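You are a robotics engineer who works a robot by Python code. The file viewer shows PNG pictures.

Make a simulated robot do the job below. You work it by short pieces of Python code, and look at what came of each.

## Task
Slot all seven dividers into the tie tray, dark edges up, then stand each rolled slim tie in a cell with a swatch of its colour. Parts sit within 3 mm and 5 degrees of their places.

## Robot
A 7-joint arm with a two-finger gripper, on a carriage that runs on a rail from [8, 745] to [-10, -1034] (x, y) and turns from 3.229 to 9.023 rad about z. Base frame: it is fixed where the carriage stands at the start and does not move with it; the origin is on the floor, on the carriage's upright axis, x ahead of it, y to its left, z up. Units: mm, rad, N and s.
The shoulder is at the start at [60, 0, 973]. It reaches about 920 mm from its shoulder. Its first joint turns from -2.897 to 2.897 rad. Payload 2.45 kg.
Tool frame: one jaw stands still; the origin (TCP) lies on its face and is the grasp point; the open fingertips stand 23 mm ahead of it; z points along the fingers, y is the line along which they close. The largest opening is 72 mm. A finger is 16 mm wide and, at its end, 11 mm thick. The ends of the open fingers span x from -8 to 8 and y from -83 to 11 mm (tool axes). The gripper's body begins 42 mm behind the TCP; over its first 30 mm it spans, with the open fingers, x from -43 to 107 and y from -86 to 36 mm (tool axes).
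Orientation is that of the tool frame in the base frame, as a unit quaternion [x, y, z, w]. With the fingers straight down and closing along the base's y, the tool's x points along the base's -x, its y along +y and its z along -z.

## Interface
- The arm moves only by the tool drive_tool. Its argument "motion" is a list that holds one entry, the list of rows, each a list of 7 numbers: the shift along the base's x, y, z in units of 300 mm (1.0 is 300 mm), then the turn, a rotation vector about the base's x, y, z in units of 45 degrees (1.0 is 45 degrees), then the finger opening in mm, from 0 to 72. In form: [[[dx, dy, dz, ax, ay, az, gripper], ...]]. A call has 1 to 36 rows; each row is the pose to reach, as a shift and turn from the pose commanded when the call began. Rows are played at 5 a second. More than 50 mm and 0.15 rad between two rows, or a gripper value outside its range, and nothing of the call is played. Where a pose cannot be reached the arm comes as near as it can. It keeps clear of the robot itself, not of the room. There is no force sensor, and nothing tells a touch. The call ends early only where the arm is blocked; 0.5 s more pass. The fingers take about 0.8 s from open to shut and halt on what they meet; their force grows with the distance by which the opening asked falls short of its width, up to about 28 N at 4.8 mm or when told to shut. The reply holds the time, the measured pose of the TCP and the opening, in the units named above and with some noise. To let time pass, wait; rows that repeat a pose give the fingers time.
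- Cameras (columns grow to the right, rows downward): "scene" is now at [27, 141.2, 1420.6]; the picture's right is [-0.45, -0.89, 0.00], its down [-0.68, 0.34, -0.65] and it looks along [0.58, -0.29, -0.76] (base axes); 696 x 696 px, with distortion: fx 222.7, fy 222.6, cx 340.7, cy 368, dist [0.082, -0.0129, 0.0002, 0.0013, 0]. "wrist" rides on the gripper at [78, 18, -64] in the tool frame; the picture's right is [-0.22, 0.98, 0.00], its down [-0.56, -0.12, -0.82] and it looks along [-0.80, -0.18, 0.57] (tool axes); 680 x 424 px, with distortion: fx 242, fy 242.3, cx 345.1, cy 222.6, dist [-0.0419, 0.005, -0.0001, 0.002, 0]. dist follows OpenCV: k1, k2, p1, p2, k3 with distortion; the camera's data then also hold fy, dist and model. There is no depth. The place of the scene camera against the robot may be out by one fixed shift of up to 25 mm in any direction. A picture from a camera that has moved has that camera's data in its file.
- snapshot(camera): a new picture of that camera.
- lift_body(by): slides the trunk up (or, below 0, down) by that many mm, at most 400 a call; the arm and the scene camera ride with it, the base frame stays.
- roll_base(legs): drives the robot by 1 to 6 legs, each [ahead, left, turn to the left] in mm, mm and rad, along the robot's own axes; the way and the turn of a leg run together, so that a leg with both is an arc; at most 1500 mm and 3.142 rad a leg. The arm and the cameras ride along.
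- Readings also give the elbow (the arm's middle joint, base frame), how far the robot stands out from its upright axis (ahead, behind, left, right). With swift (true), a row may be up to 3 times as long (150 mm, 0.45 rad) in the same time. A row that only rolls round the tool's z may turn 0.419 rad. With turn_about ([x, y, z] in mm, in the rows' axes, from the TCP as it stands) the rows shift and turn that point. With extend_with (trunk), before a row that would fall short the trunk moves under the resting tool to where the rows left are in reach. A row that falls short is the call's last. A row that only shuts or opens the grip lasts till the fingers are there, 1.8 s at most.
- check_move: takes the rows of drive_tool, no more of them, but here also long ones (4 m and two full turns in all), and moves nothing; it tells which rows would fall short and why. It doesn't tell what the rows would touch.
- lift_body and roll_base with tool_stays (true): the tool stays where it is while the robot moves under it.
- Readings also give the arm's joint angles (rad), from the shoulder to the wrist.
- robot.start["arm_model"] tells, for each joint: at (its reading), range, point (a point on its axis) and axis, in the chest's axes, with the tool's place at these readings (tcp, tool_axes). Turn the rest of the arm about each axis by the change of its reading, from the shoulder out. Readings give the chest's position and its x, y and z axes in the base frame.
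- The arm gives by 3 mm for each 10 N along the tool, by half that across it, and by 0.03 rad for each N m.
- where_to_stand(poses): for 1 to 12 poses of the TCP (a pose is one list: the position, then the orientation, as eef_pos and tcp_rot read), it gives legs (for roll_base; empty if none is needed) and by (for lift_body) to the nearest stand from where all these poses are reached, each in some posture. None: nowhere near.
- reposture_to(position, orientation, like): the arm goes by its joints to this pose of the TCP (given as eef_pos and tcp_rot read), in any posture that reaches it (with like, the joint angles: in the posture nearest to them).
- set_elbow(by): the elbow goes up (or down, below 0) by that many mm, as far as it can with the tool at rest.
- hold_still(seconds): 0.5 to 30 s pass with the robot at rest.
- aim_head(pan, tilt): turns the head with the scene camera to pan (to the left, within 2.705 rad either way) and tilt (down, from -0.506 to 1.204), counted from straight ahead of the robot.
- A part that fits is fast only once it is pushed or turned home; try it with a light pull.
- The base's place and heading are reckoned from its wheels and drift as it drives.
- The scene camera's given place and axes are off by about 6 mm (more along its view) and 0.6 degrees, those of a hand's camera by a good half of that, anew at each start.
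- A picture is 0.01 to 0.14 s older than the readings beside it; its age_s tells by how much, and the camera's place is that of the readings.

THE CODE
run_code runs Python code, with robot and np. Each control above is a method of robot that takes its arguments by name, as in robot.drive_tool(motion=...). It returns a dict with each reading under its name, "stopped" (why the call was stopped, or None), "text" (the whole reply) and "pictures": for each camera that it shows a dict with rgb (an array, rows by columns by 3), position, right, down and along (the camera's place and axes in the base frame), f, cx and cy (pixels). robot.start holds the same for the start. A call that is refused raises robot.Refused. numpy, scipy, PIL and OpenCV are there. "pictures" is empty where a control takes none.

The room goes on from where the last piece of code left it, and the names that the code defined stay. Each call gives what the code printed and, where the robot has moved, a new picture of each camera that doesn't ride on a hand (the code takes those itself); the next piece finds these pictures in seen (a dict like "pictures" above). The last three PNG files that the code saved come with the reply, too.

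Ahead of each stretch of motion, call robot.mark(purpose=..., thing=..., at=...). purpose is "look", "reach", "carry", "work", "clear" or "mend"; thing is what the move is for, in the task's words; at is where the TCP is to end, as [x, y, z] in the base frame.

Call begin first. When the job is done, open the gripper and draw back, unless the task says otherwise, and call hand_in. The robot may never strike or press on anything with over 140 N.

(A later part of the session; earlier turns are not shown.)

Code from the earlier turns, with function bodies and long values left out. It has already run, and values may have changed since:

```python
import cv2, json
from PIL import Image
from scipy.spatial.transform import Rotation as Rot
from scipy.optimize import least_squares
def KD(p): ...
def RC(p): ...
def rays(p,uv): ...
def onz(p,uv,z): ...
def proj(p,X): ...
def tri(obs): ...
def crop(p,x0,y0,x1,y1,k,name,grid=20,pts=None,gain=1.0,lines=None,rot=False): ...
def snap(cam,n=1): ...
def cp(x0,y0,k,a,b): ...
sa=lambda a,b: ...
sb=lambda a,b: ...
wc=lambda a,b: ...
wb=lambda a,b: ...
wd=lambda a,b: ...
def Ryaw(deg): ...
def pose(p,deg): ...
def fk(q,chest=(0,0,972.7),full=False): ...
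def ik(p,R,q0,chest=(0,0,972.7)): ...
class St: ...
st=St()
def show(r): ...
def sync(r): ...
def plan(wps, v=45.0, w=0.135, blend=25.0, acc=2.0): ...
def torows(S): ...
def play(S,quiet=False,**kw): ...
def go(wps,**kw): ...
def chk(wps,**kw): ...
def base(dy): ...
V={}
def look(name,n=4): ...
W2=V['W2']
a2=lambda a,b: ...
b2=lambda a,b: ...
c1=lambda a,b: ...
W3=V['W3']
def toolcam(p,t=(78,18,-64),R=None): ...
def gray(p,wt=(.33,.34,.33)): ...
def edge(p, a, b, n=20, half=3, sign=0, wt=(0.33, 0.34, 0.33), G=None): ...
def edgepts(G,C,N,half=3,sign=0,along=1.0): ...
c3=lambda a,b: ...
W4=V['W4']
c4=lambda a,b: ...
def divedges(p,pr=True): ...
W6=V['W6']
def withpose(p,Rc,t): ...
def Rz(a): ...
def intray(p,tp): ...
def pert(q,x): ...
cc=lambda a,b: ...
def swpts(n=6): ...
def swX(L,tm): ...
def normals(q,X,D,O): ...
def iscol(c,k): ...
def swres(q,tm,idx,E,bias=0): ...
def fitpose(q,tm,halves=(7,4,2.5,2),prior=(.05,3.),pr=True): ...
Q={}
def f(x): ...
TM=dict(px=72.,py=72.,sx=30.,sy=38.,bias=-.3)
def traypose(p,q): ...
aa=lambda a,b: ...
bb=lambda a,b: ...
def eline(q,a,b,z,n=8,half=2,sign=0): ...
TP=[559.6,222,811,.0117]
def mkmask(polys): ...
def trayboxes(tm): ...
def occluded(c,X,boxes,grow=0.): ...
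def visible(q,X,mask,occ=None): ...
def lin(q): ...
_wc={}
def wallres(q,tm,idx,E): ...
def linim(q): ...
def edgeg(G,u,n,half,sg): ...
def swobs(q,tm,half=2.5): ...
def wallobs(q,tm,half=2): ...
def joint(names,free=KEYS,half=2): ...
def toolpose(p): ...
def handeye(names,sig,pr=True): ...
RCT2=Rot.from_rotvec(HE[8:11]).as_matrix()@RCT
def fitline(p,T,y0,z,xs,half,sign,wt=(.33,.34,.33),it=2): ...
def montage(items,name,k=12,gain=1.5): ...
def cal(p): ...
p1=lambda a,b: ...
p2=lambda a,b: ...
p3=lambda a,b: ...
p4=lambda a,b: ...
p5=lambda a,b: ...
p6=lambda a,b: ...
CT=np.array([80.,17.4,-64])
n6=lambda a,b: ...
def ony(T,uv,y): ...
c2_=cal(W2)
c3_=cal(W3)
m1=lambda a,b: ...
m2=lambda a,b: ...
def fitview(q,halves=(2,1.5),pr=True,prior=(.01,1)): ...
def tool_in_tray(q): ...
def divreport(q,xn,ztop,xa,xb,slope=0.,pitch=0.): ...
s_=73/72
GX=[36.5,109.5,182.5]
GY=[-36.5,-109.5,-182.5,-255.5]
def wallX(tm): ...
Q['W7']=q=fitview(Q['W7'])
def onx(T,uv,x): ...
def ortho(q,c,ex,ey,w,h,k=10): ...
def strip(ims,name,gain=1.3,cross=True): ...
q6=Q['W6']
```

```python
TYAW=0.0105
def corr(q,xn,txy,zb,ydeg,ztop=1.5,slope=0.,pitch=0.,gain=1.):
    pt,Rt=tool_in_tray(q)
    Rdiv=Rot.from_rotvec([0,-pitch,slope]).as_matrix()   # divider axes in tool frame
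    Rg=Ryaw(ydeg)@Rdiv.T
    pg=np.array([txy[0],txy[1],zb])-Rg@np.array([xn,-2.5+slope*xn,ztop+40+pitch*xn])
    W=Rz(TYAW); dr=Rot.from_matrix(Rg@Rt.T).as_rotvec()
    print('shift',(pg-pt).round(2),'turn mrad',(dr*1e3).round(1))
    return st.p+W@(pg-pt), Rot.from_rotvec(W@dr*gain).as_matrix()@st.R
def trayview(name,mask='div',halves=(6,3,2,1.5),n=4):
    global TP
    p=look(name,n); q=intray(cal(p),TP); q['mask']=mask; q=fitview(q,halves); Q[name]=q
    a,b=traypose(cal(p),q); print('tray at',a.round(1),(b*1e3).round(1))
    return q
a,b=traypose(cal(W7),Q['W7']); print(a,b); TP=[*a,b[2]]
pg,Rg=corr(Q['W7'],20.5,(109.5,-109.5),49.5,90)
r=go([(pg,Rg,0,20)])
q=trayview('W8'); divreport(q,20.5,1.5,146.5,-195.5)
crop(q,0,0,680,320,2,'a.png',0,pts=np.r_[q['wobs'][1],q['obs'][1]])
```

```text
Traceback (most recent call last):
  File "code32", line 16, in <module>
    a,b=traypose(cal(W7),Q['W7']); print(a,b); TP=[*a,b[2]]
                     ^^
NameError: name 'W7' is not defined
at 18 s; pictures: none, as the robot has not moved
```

```python
a,b=traypose(cal(V['W7']),Q['W7']); print(a,b); TP=[*a,b[2]]
pg,Rg=corr(Q['W7'],20.5,(109.5,-109.5),49.5,90)
r=go([(pg,Rg,0,20)])
q=trayview('W8'); divreport(q,20.5,1.5,146.5,-195.5)
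crop(q,0,0,680,320,2,'a.png',0,pts=np.r_[q['wobs'][1],q['obs'][1]])
```

```text
[553.77216061 223.94025039 805.11870028] [0.00081364 0.00073795 0.00907139]
shift [  1.71   6.71 -54.04] turn mrad [-0.1 -1.3 -4.2]
t 19.3 pos [670.1  93.3 896.9] yaw 90.49 z [-0.001 -0.001 -1.   ] w 4.8 q [-0.76  1.21 -0.87  1.08  0.47  1.42  1.11] base [-1.2, -170.5, 0.0] chest 1052.8 stopped None
n 140 189 mad 0.108 dx [-0.96  0.06  0.03] dr [ 0.7 -0.8 -2.4] sd [0.09 0.06 0.05] [0.28 0.3  0.32]
tray at [554.5 223.5 805.2] [-0.7  0.8 11.5]
notch top [ 110.76 -110.04   89.35] notch bottom [ 110.74 -109.99   49.35]
ends(bottom) [111.24  36.5   49.52] [ 110.07 -305.49   49.13] tool z [-5.0e-04  1.1e-03 -1.0e+00] x [0.0034 1.     0.0011]
at 19 s; pictures: scene, a.png
```

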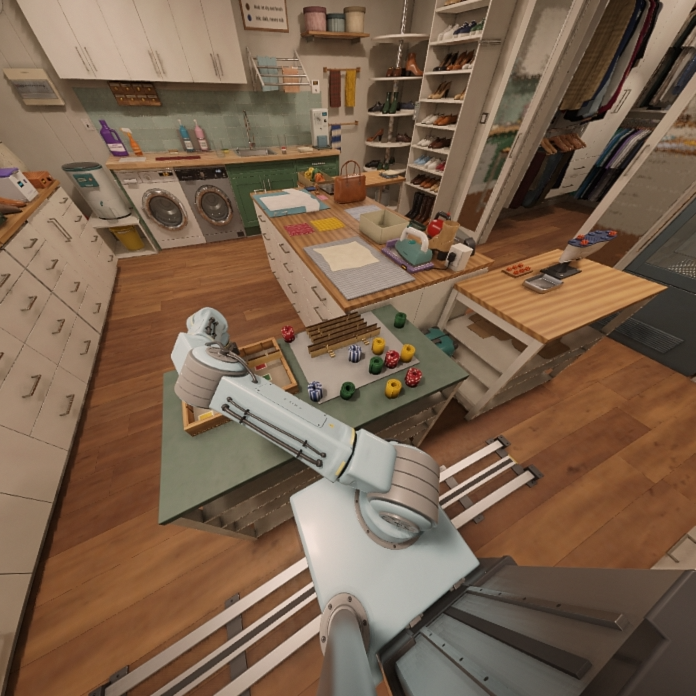

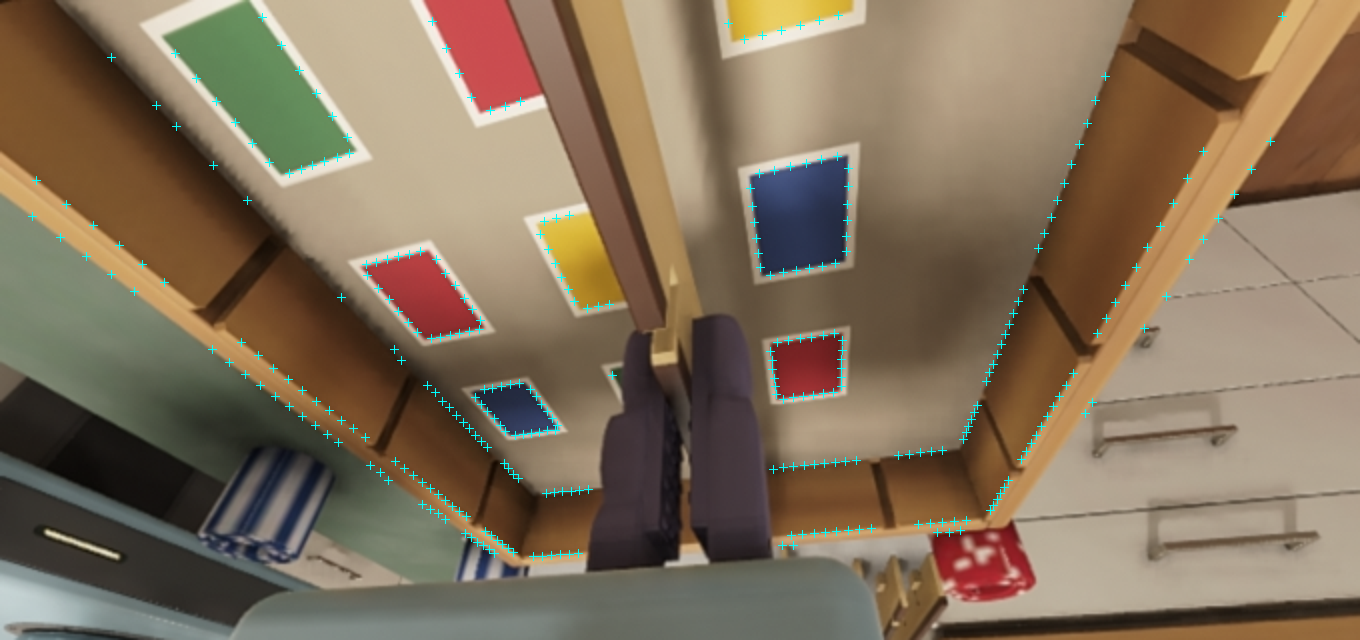

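```python
joint(['W0','W6','W7','W8'],half=1.5)
q=Q['W8']; divreport(q,20.5,1.5,146.5,-195.5)
pg,Rg=corr(q,20.5,(109.5,-109.5),47.5,90)
r=go([(pg,Rg,0,3),(pg+[0,0,-12],Rg,0,4)],acc=1)
q=trayview('W9'); divreport(q,20.5,1.5,146.5,-195.5)
def inhand(p,ref=None):
    T=toolcam(p,CT,RCT2); o=[]
    for nm,y0,z,xs,h,sg in [('dark',0,7.5,np.arange(33,66,1.),5,1),('bot',0,41.5,np.arange(2,56,1.),4,0)]:
        co,m,n,a=fitline(p,T,y0,z,xs,h,sg,(0,0,1) if nm=='bot' else (.33,.34,.33)); o.append('%s slope %.4f y@45 %.2f mad %.3f'%(nm,co[0],np.polyval(co,45),m))
    print(' | '.join(o))
inhand(V['W8']); inhand(V['W9'])
montage([(V['W8'],(305,120,360,200)),(V['W9'],(305,120,360,200))],'b.png',gain=1.2)
```

```text
{'px': 73.0, 'py': 73.0, 'sx': 31.07, 'sy': 38.7, 'bias': -0.36, 'H': 43.38, 'xn': -34.47, 'xf': 229.28, 'yl': 34.51, 'yr': -302.5, 'T': 13.03, 'zf': -0.89, 'wb': 0.06} mad 0.071 1498
notch top [ 110.79 -110.05   89.28] notch bottom [ 110.76 -110.02   49.28]
ends(bottom) [111.29  36.48  49.4 ] [ 110.04 -305.52   49.13] tool z [-9.e-04  8.e-04 -1.e+00] x [3.7e-03 1.0e+00 8.0e-04]
shift [-1.22  0.56 -1.77] turn mrad [-0.8 -0.9  3.7]
t 20.7 pos [667.5  96.5 884.4] yaw 90.73 z [ 0.004 -0.001 -1.   ] w 4.8 q [-0.77  1.22 -0.86  1.09  0.49  1.38  1.12] base [-1.2, -170.5, 0.0] chest 1052.8 stopped None
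n 145 182 mad 0.082 dx [-0.46 -0.07 -0.33] dr [ 0.6 -0.4 -1.5] sd [0.06 0.04 0.03] [0.23 0.23 0.21]
tray at [554.1 223.7 805.5] [-0.6  0.4 10.5]
notch top [ 108.85 -108.13   76.02] notch bottom [ 109.04 -108.1    36.02]
ends(bottom) [109.19  38.4   36.11] [ 108.84 -303.6    35.9 ] tool z [ 4.6e-03  6.0e-04 -1.0e+00] x [1.e-03 1.e+00 6.e-04]
dark slope 0.0003 y@45 0.29 mad 0.011 | bot slope -0.0007 y@45 0.44 mad 0.020
dark slope -0.0013 y@45 0.25 mad 0.010 | bot slope -0.0014 y@45 0.46 mad 0.023
at 21 s; pictures: scene, b.png
```

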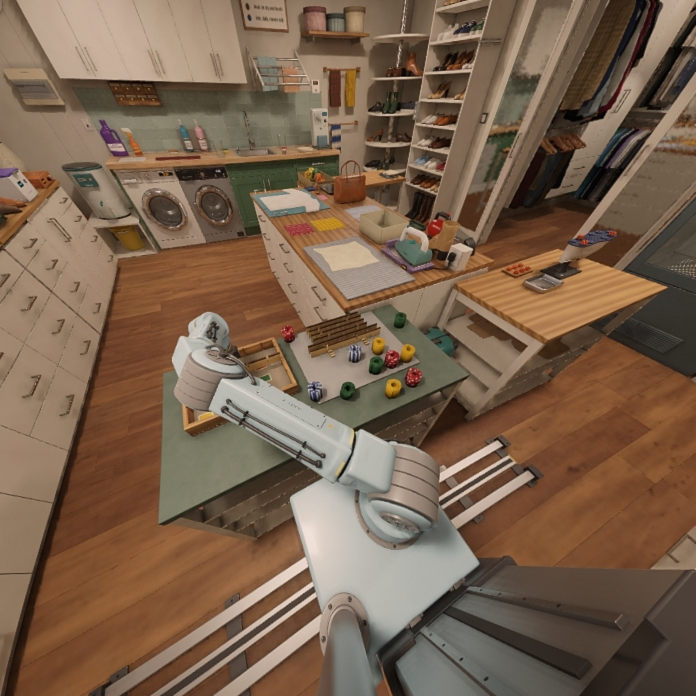

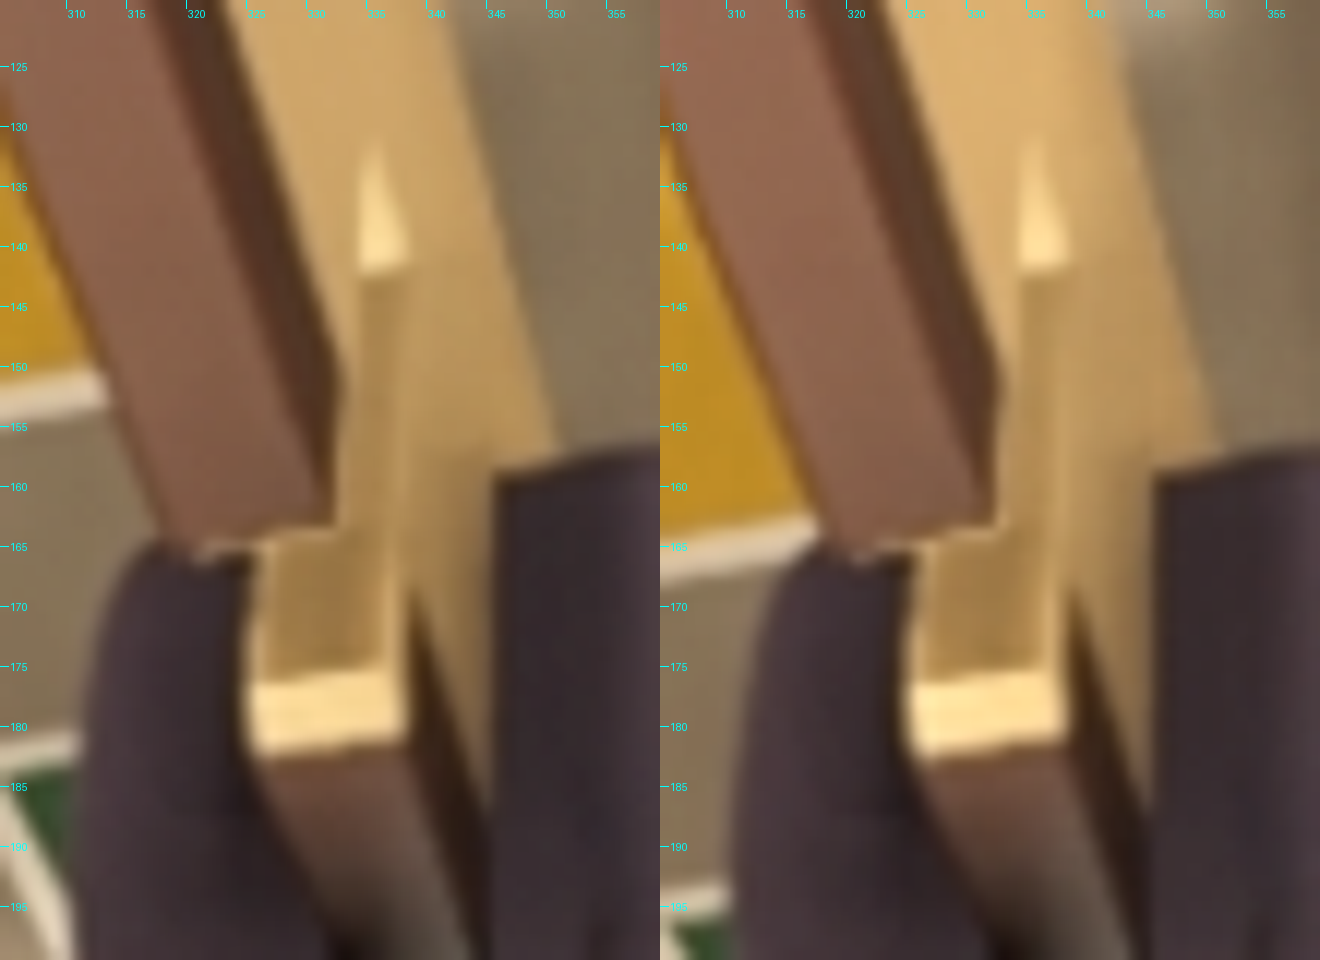

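```python
robot.mark(purpose='work',thing='first long divider',at=[668,95,846])
pg=st.p+[0.4,-0.9,0]
r=go([(pg+[0,0,-8],st.R,0,8),(pg+[0,0,-38.5],st.R,0,10)],acc=1.5)
q=trayview('W10'); divreport(q,20.5,1.5,146.5,-195.5); inhand(V['W10'])
montage([(V['W8'],(305,120,360,200)),(V['W10'],(305,120,360,200))],'b.png',gain=1.2)
Image.fromarray(q['rgb']).resize((1360,848),Image.BICUBIC).save('a.png')
```

```text
t 22.1 pos [668.9  94.8 850.8] yaw 90.65 z [ 0.003 -0.003 -1.   ] w 4.8 q [-0.77  1.28 -0.87  1.09  0.56  1.35  1.11] base [-1.2, -170.5, 0.0] chest 1053.3 stopped None
n 155 135 mad 0.103 dx [-0.84 -0.75 -0.56] dr [ 0.3 -0.8 -2.8] sd [0.06 0.03 0.03] [0.22 0.2  0.21]
tray at [554.4 224.3 805.8] [-0.3  0.8 11.9]
notch top [ 109.   -108.83   44.23] notch bottom [ 109.16 -108.82    4.23]
ends(bottom) [109.4   37.68   4.27] [ 108.84 -304.32    4.17] tool z [ 4.e-03  3.e-04 -1.e+00] x [1.7e-03 1.0e+00 3.0e-04]
dark slope -0.0015 y@45 0.20 mad 0.009 | bot slope -0.0006 y@45 0.40 mad 0.029
at 22 s; pictures: scene, b.png, a.png
```

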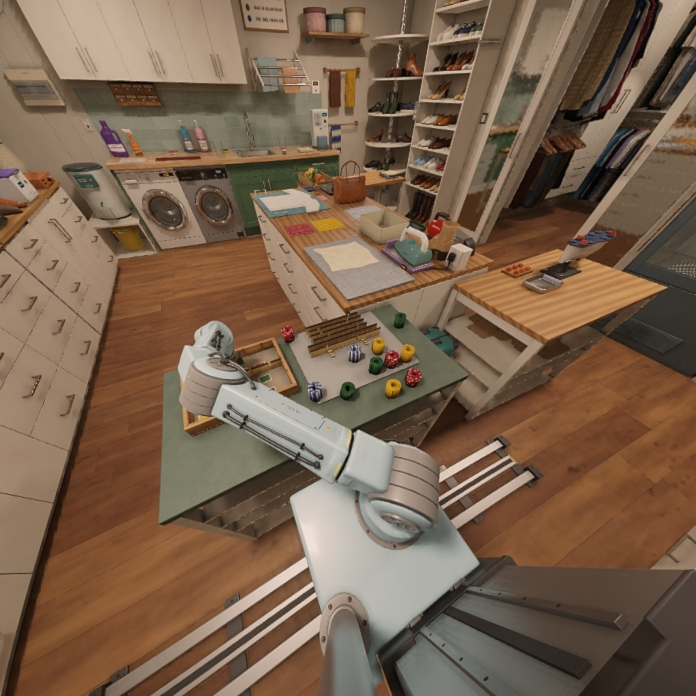

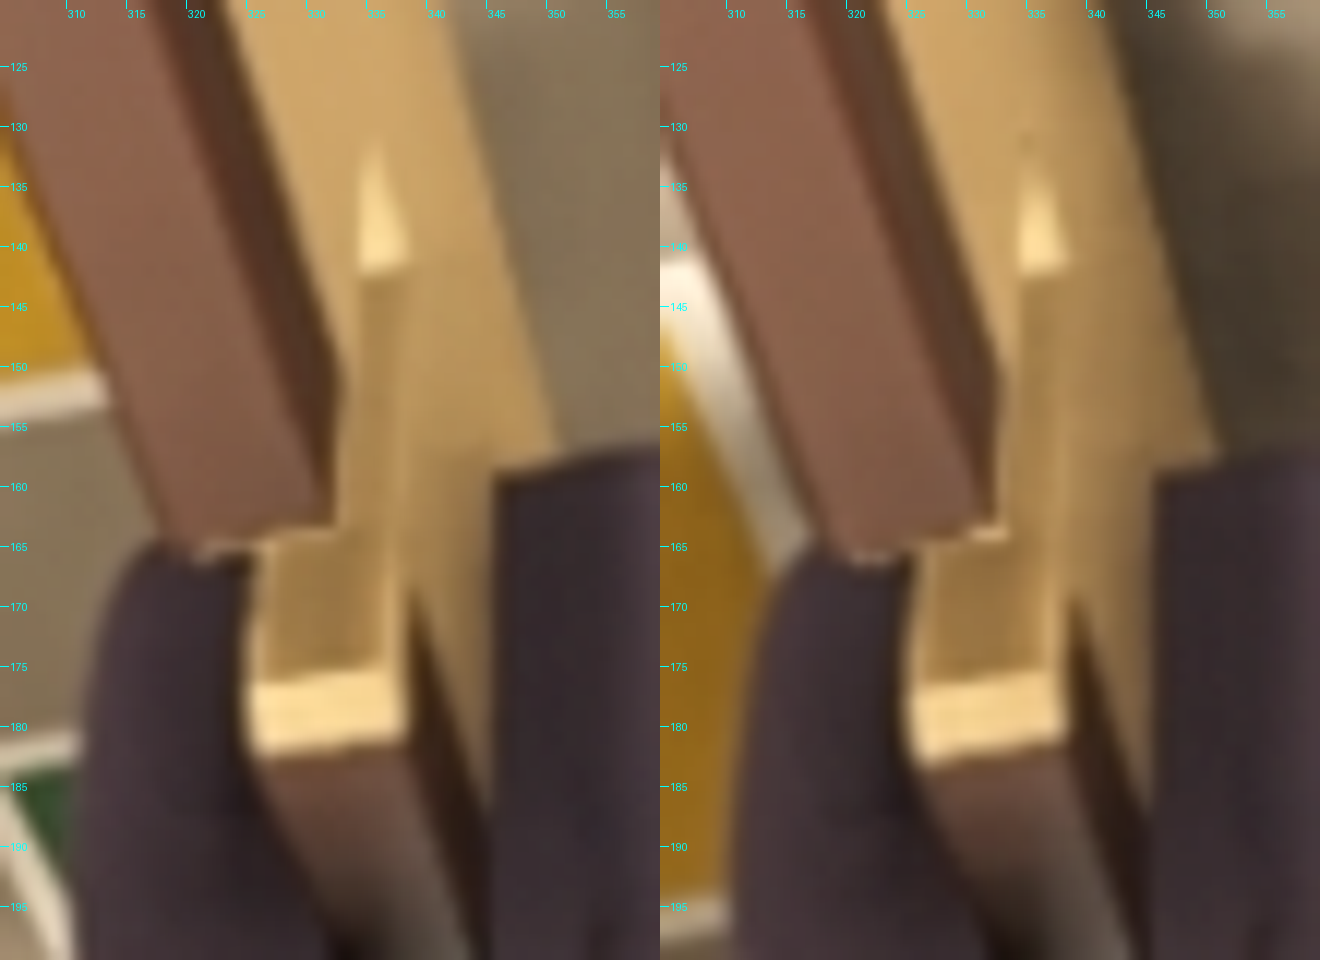

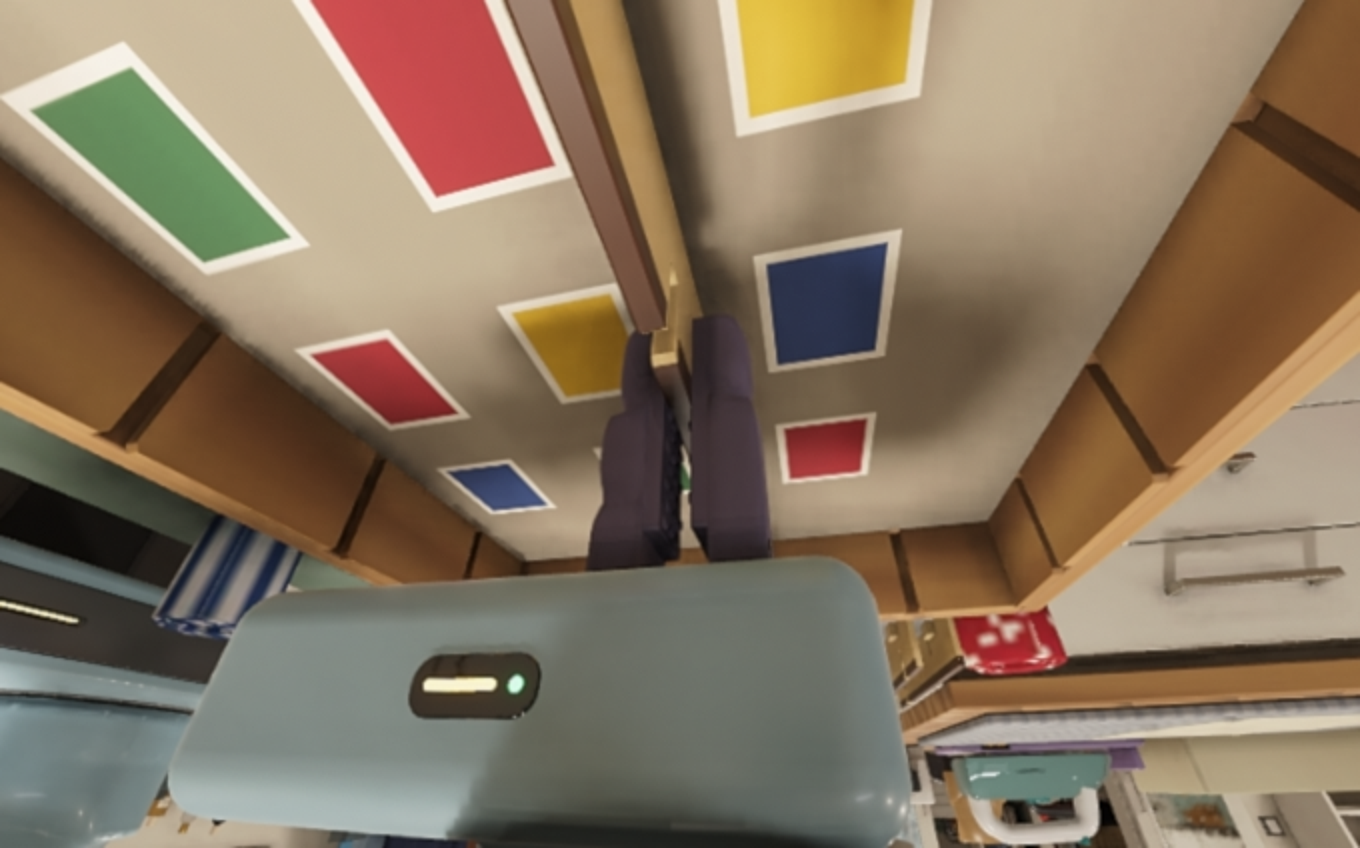

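```python
montage([(W2,(245,30,275,62)),(W2,(276,22,302,54)),(W2,(310,14,332,46))],'a.png',k=19,gain=1.2)
c3_=cal(W3);c4_=cal(W4);c6_=cal(W6)
dv=np.array([.012,1,0]); 
strip([ortho(c3_,(649.15,-400,828),dv,(0,0,1),40,56),ortho(c3_,(678.2,-410,828),dv,(0,0,1),30,56),ortho(c4_,(649.15,-400,828),dv,(0,0,1),40,56),ortho(cal(W2),(677.1,-515,828),dv,(0,0,1),44,56)],'b.png',1.6)
crop(W6,100,125,240,215,10,'c.png',10,gain=1.2)
```

```text
at 22 s; pictures: a.png, b.png, c.png
```

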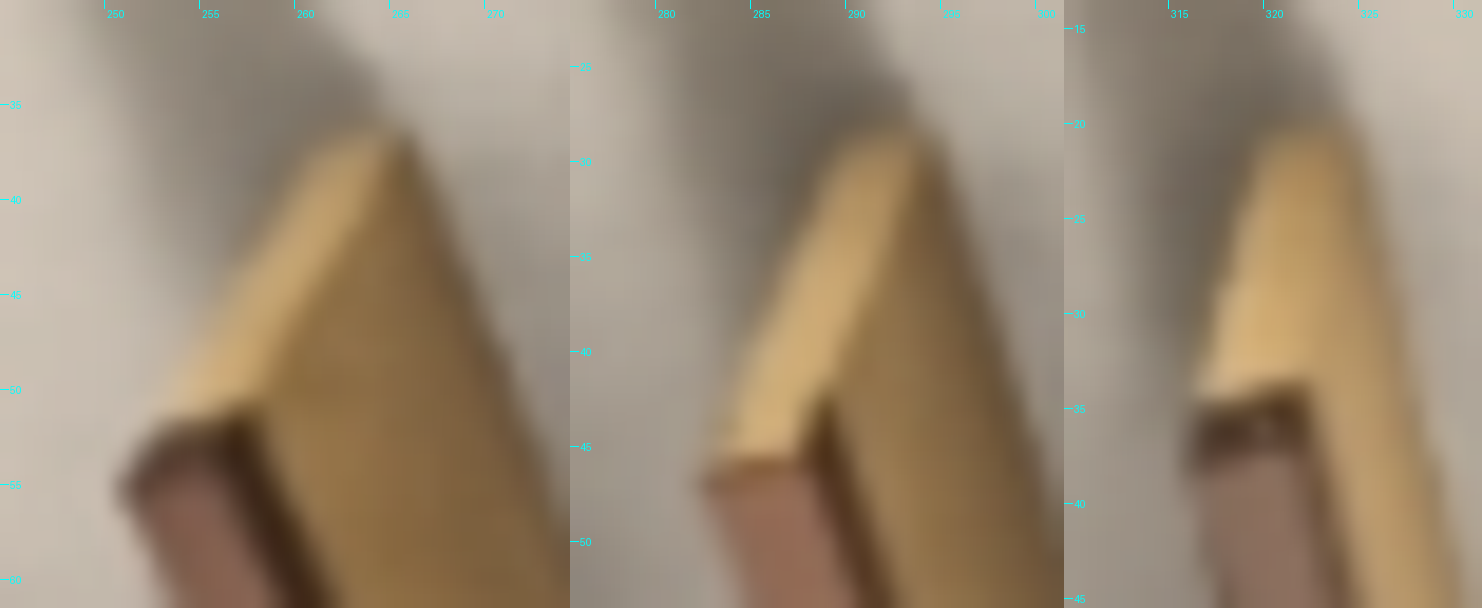

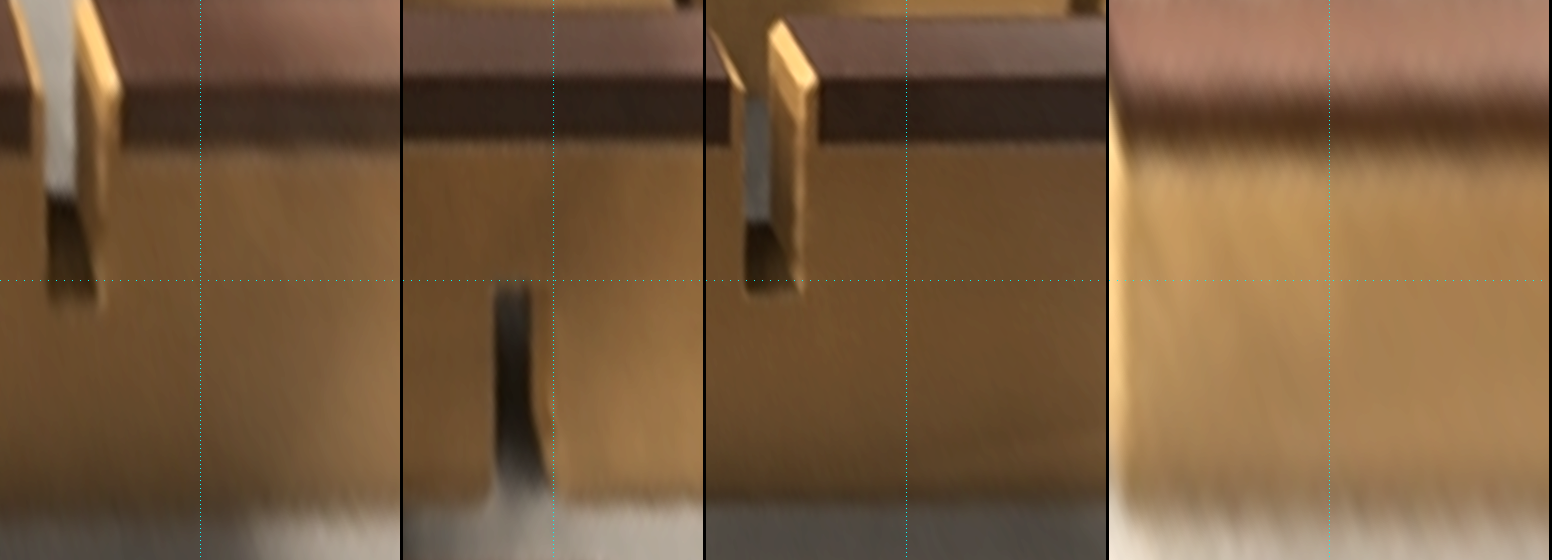

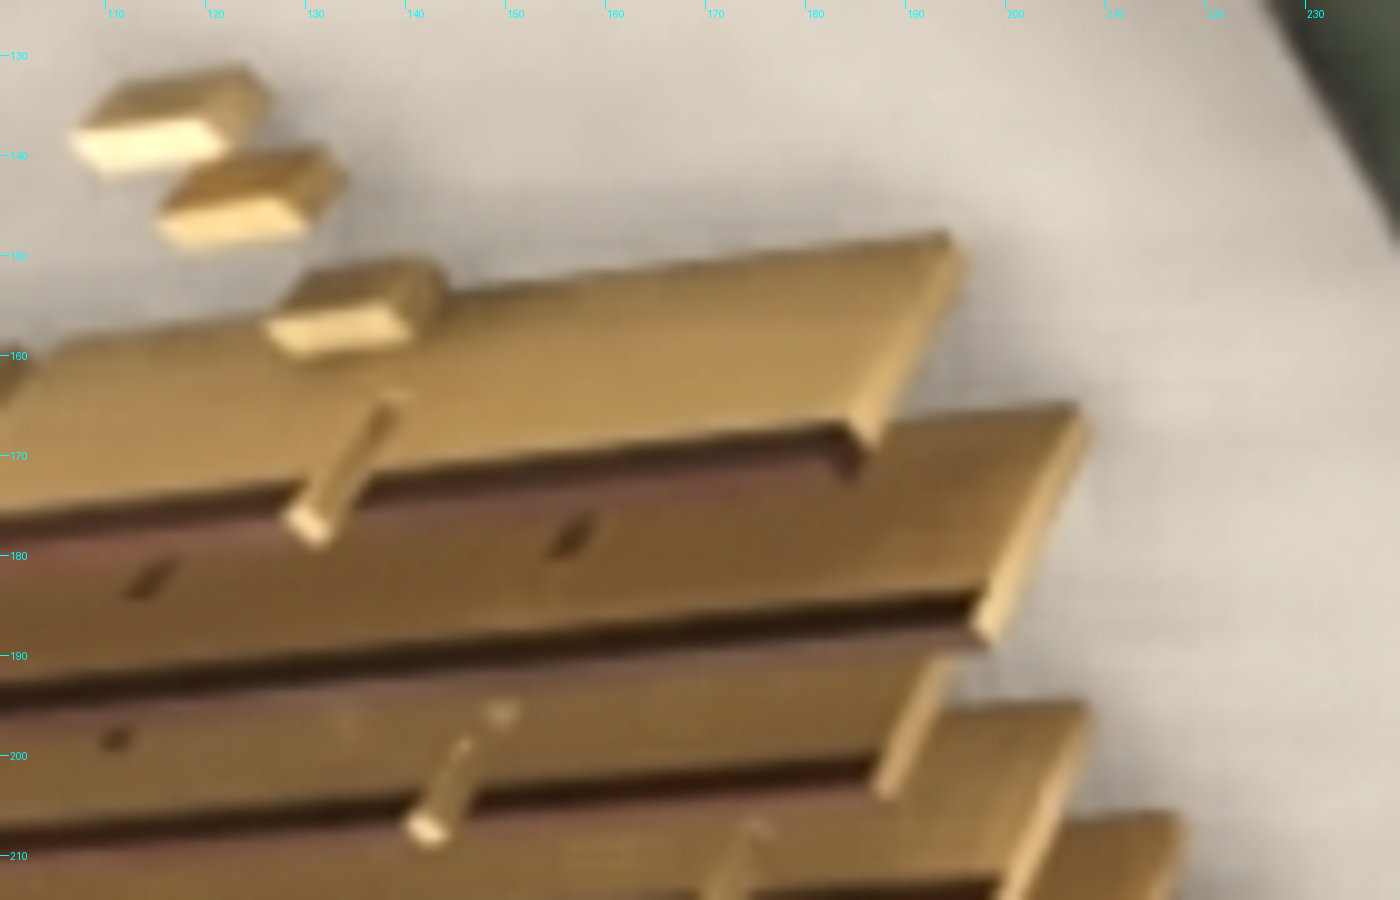

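```python
r=go([(st.p+[0,0,-5],st.R,0,2.5)],acc=1)
q=trayview('W11'); divreport(q,20.3,1.5,146.5,-195.5); inhand(V['W11'])
montage([(V['W8'],(305,120,360,200)),(V['W11'],(305,120,360,200))],'b.png',gain=1.2)
print(st.p, q['position'], Q['W10']['position'])
```

```text
t 23.1 pos [668.6  96.8 851.2] yaw 90.65 z [ 0.004  0.001 -1.   ] w 4.8 q [-0.77  1.28 -0.87  1.09  0.56  1.35  1.11] base [-1.2, -170.5, 0.0] chest 1053.1 stopped None
n 154 138 mad 0.103 dx [-0.62 -0.8   0.11] dr [-0.6  0.5 -2.7] sd [0.05 0.03 0.03] [0.21 0.19 0.21]
tray at [554.3 224.5 805. ] [ 0.6 -0.5 11.8]
notch top [ 109.   -109.     43.61] notch bottom [ 109.2  -108.94    3.61]
ends(bottom) [109.39  37.56   3.83] [ 108.94 -304.44    3.31] tool z [ 0.005   0.0015 -1.    ] x [0.0013 1.     0.0015]
dark slope -0.0012 y@45 0.05 mad 0.016 | bot slope -0.0009 y@45 0.25 mad 0.025
[666.81172794  97.36831168 838.69419694] [128.65013068 -49.42522174 109.29500254] [128.73627171 -49.37794512 109.82299823]
at 23 s; pictures: scene, b.png
```

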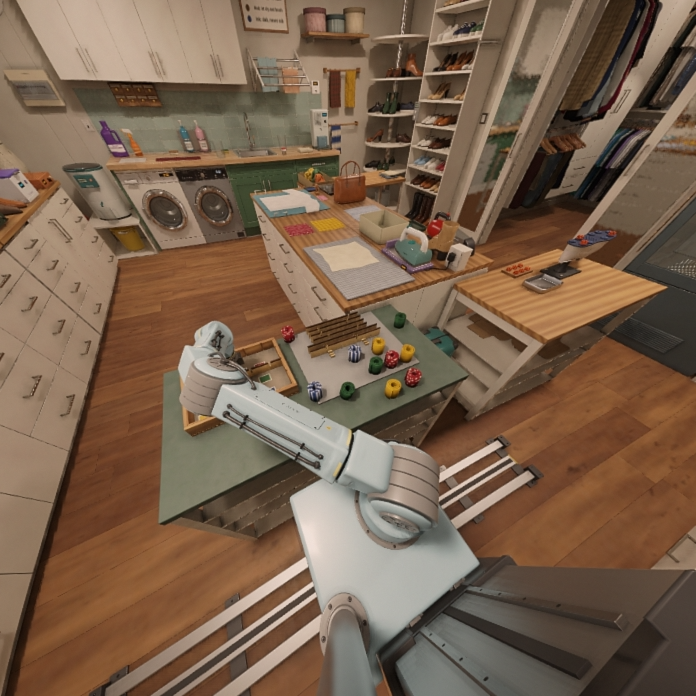

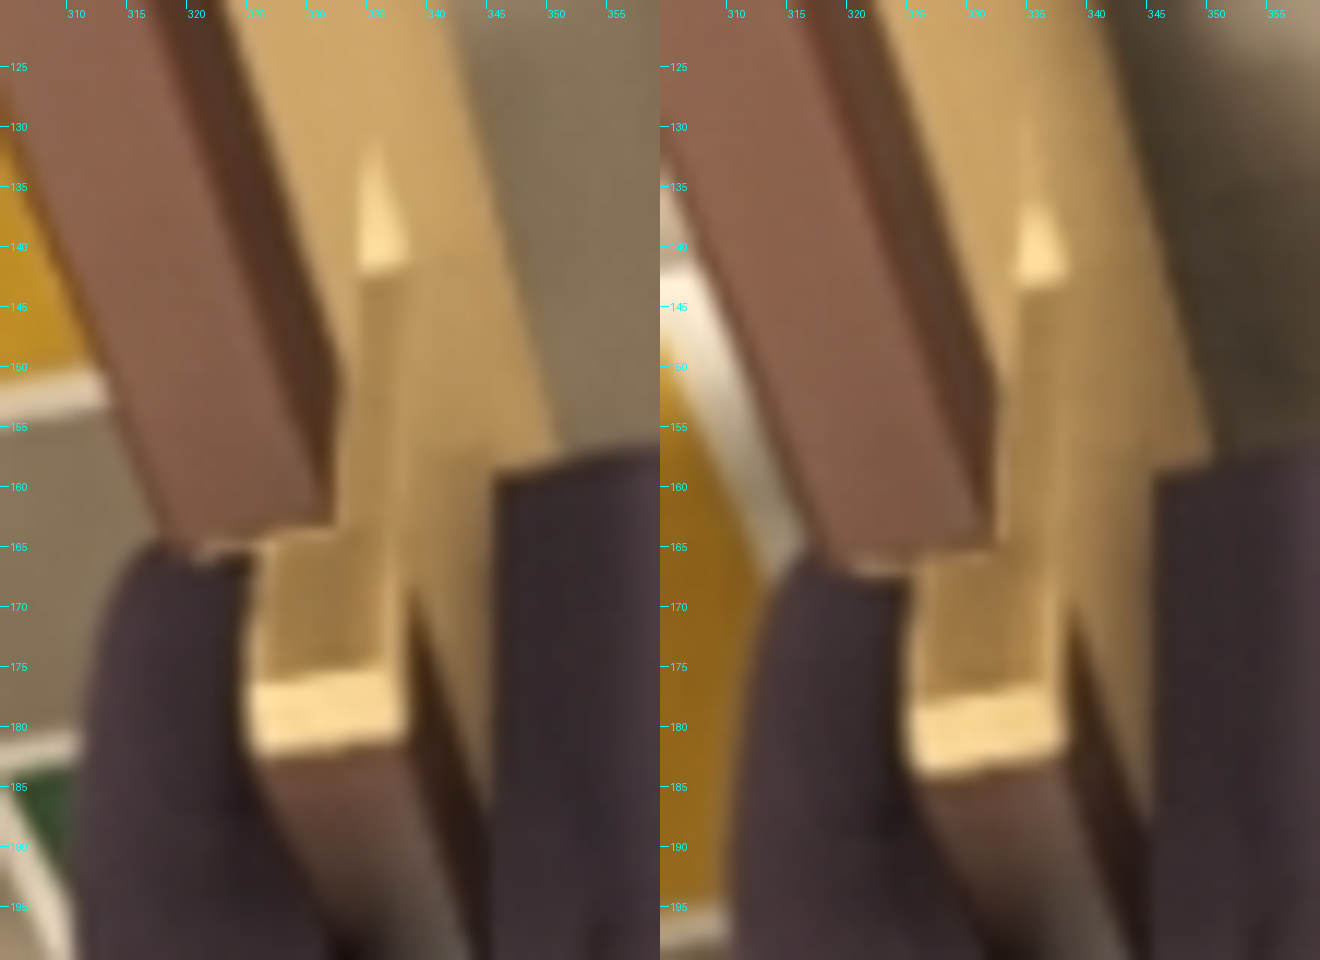

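```python
r=go([(st.p+[0,0,14.5],st.R,0,6)],acc=1)
q=trayview('W12'); divreport(q,20.3,1.0,146.5,-195.5); inhand(V['W12'])
montage([(V['W11'],(305,120,360,200)),(V['W12'],(305,120,360,200))],'b.png',gain=1.2)
print(st.p, q['position'], Q['W11']['position'],Q['W9']['position'])
```

```text
t 24.2 pos [667.6  96.9 852.9] yaw 90.65 z [ 0.001 -0.004 -1.   ] w 4.8 q [-0.77  1.28 -0.87  1.09  0.55  1.35  1.12] base [-1.2, -170.5, 0.0] chest 1053.8 stopped None
n 154 140 mad 0.104 dx [ 0.07 -0.23 -0.54] dr [-0.5  1.2 -5.3] sd [0.06 0.03 0.03] [0.21 0.2  0.2 ]
tray at [553.6 223.5 805.5] [ 0.5 -1.2 14.4]
notch top [ 109.12 -108.33   45.54] notch bottom [ 109.14 -108.47    5.54]
ends(bottom) [109.48  38.03   5.03] [ 108.68 -303.97    6.21] tool z [ 3.0e-04 -3.5e-03 -1.0e+00] x [ 0.0024  1.     -0.0035]
dark slope -0.0023 y@45 -0.07 mad 0.008 | bot slope -0.0016 y@45 0.26 mad 0.021
[666.81172794  97.36831168 853.19419694] [129.14440777 -48.45209805 110.33511903] [128.65013068 -49.42522174 109.29500254] [128.51259698 -48.68715833 141.64599952]
at 24 s; pictures: scene, b.png
```

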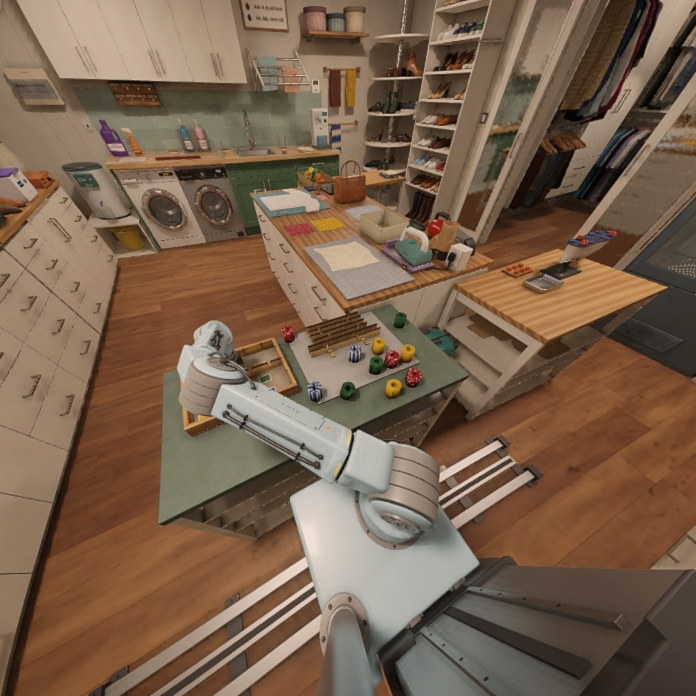

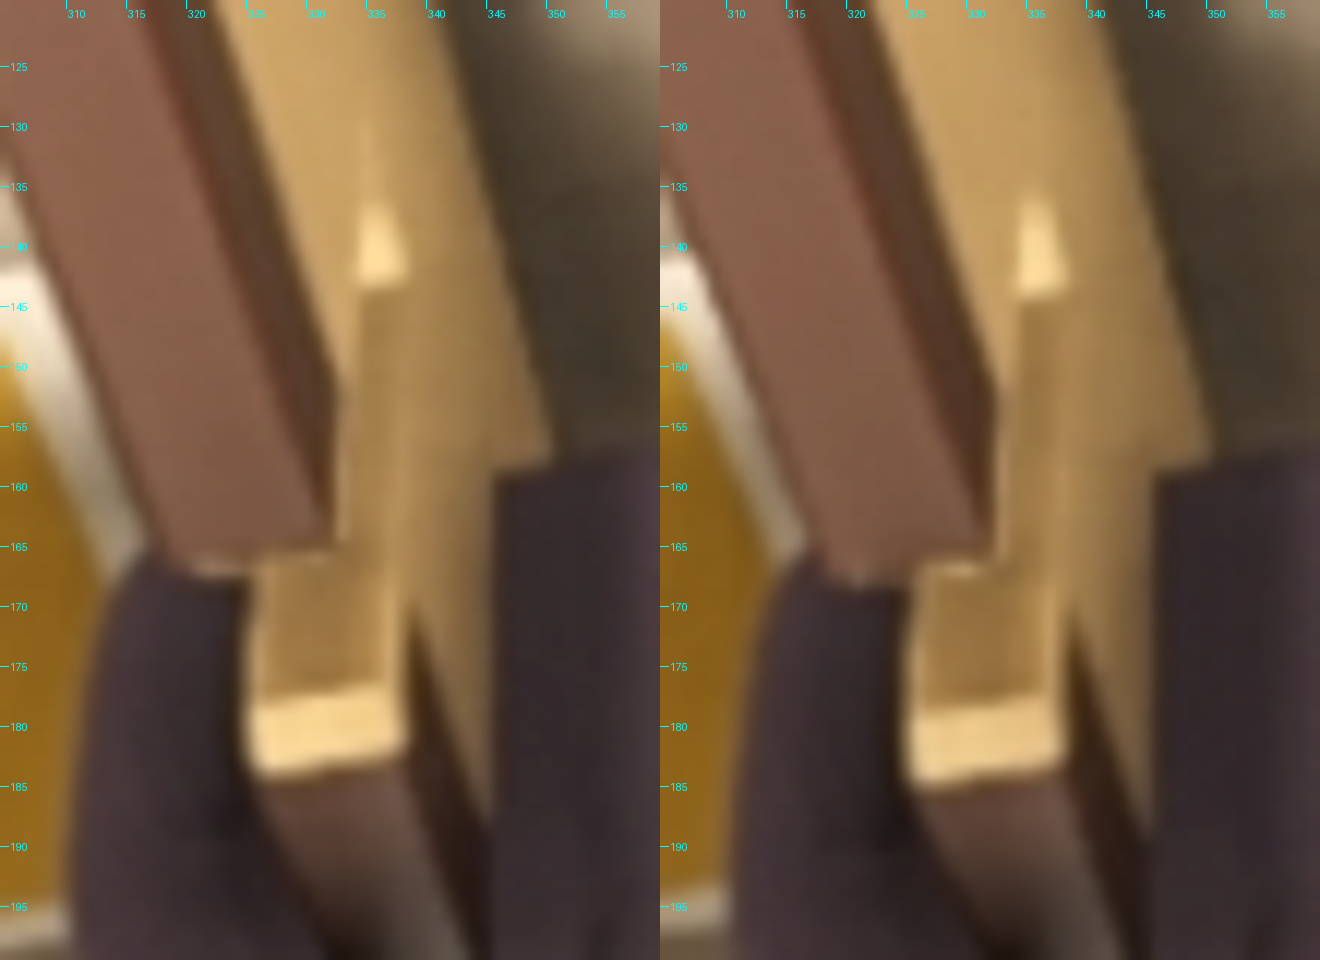

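```python
p0=st.p.copy()
r=go([(p0+[0,0,-4.5],st.R,0,4.5)],acc=1)
robot.mark(purpose='clear',thing='first long divider',at=[670,96,915])
p0=st.p.copy()
S=[(p0,st.R,9.),(p0+[1.5,0,1],st.R,12.)]
play(S,quiet=True)
robot.mark(purpose='reach',thing='first short divider',at=[716,-355,850])
wps=[(p0+[2,0,40],st.R,12,25),(p0+[5,-20,75],st.R,12),([714,-310,925],Ryaw(89.2),12),([717.5,-355.5,898],Ryaw(89.2),12,30)]
chk(wps)
r=go(wps)
p=look('X1'); Image.fromarray(p['rgb']).resize((1360,848),Image.BICUBIC).save('a.png'); print(cal(p)['position'])
```

```text
t 24.9 pos [668.6  96.9 851. ] yaw 90.65 z [ 0.001  0.001 -1.   ] w 4.8 q [-0.77  1.28 -0.87  1.09  0.55  1.35  1.11] base [-1.2, -170.5, 0.0] chest 1054.1 stopped None
15 rows; every row is in reach
t 29.3 pos [ 718.9 -356.9  901.8] yaw 89.19 z [-0.003  0.003 -1.   ] w 12.0 q [-0.01  1.23 -0.8   0.93  0.38  1.47  0.52] base [-1.2, -170.5, 0.0] chest 1053.7 stopped None
[ 736.33232472 -276.89059405  964.90570054]
at 29 s; pictures: scene, a.png
```

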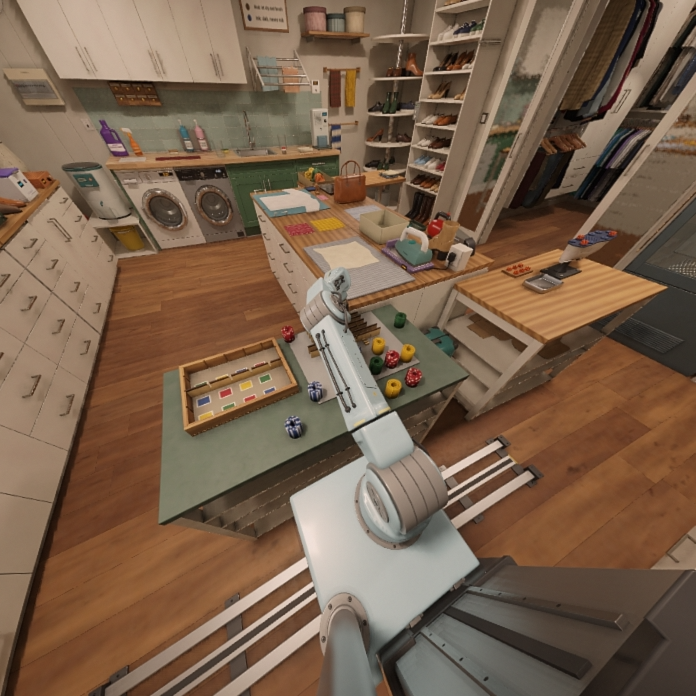

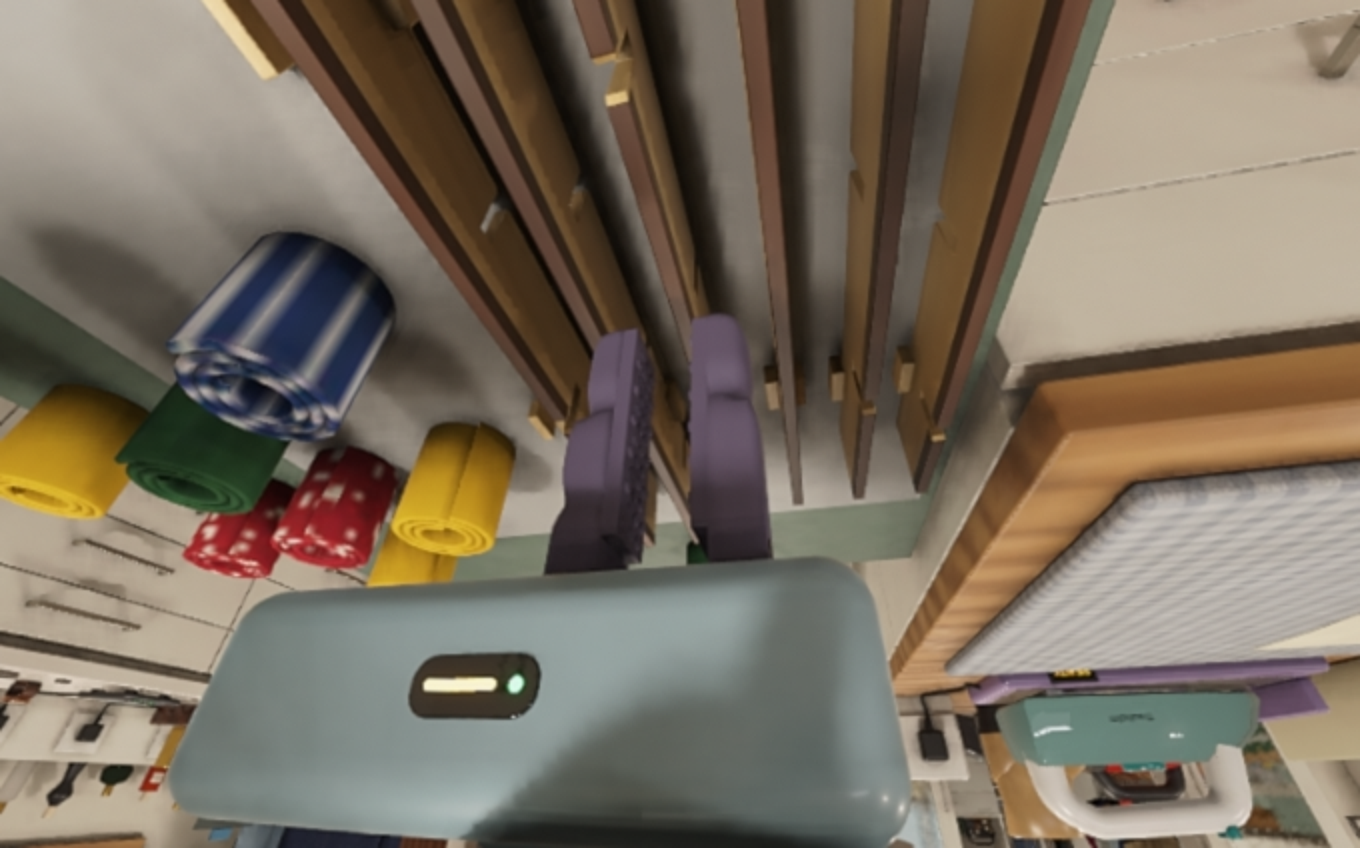

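```python
CT=np.array([80.,17.5,-64])
def rackfit(p,y0,ztop=847.,xs=None,half=6):
    c=cal(p); pt,Rt=toolpose(p); yaw=np.arctan2(Rt[1,0],Rt[0,0]); Rl=Ryaw(np.degrees(yaw))
    T=withpose(p,Rl.T@RC(c),Rl.T@(c['position']-pt)); zt=pt[2]-ztop
    xs=np.arange(-5,55,1.) if xs is None else xs
    a=fitline(p,T,y0,zt+6,xs,half,1); b=fitline(p,T,np.polyval(a[0],25)-5.4,zt,xs,2.5,0)
    print('band: slope %.4f y@0 %.2f y@25 %.2f mad %.3f n %d | far: slope %.4f y@25 %.2f mad %.3f'%(a[0][0],a[0][1],np.polyval(a[0],25),a[1],a[2],b[0][0],np.polyval(b[0],25),b[1]),'zt',zt.round(1))
    return T,a[0],zt
T,co,zt=rackfit(V['X1'],-5)
print(onz(T,[(604/2,57/2),(618/2,104/2)],zt))
crop(V['X1'],270,0,380,180,7,'b.png',10,gain=1.2,pts=proj(T,[(x,np.polyval(co,x),zt+6) for x in range(-5,55,10)]))
```

```text
band: slope -0.0022 y@0 -5.09 y@25 -5.14 mad 0.022 n 52 | far: slope 0.0024 y@25 -10.47 mad 0.048 zt 53.7
[[51.6238644  -7.6133302  53.67188174]
 [42.93375896 -7.61476688 53.67188174]]
at 29 s; pictures: b.png
```

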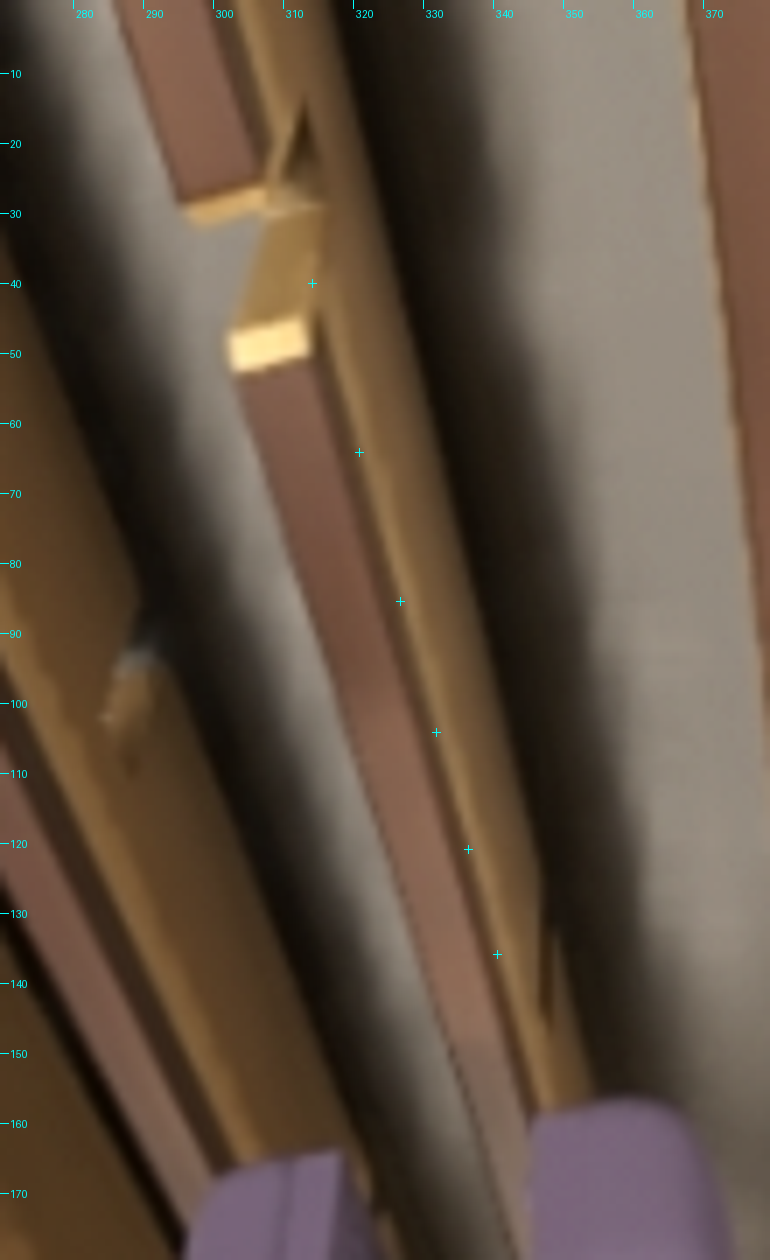

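```python
def descend_and_grip(gap,zt,name,slope=0.,dx=0.,keep=2.2,zgoal=1.7):
    y=st.R[:,1].copy(); y[2]=0; x=st.R[:,0].copy(); x[2]=0
    pg=st.p-y*(gap-keep)+x*dx
    Rg=Rot.from_rotvec([0,0,-slope]).as_matrix()@st.R
    r=go([(pg+[0,0,-10],Rg,None,18),(pg+[0,0,-(zt-zgoal)],None,None,22)],acc=1.5)
    p=look(name+'a'); T,co,z=rackfit(p,-keep,xs=np.arange(22,66,1.),half=9)
    return co,z
co,z=descend_and_grip(5.2,zt,'S1')
crop(V['S1a'],230,0,410,290,4,'b.png',10,gain=1.4)
```

```text
t 30.7 pos [ 715.7 -356.3  846.3] yaw 89.19 z [ 0.     0.003 -1.   ] w 12.0 q [-0.01  1.3  -0.77  0.96  0.44  1.36  0.54] base [-1.2, -170.5, 0.0] chest 1053.6 stopped None
band: slope -0.0038 y@0 -1.90 y@25 -1.99 mad 0.015 n 38 | far: slope -0.0026 y@25 -7.44 mad 0.047 zt -0.3
at 31 s; pictures: scene, b.png
```

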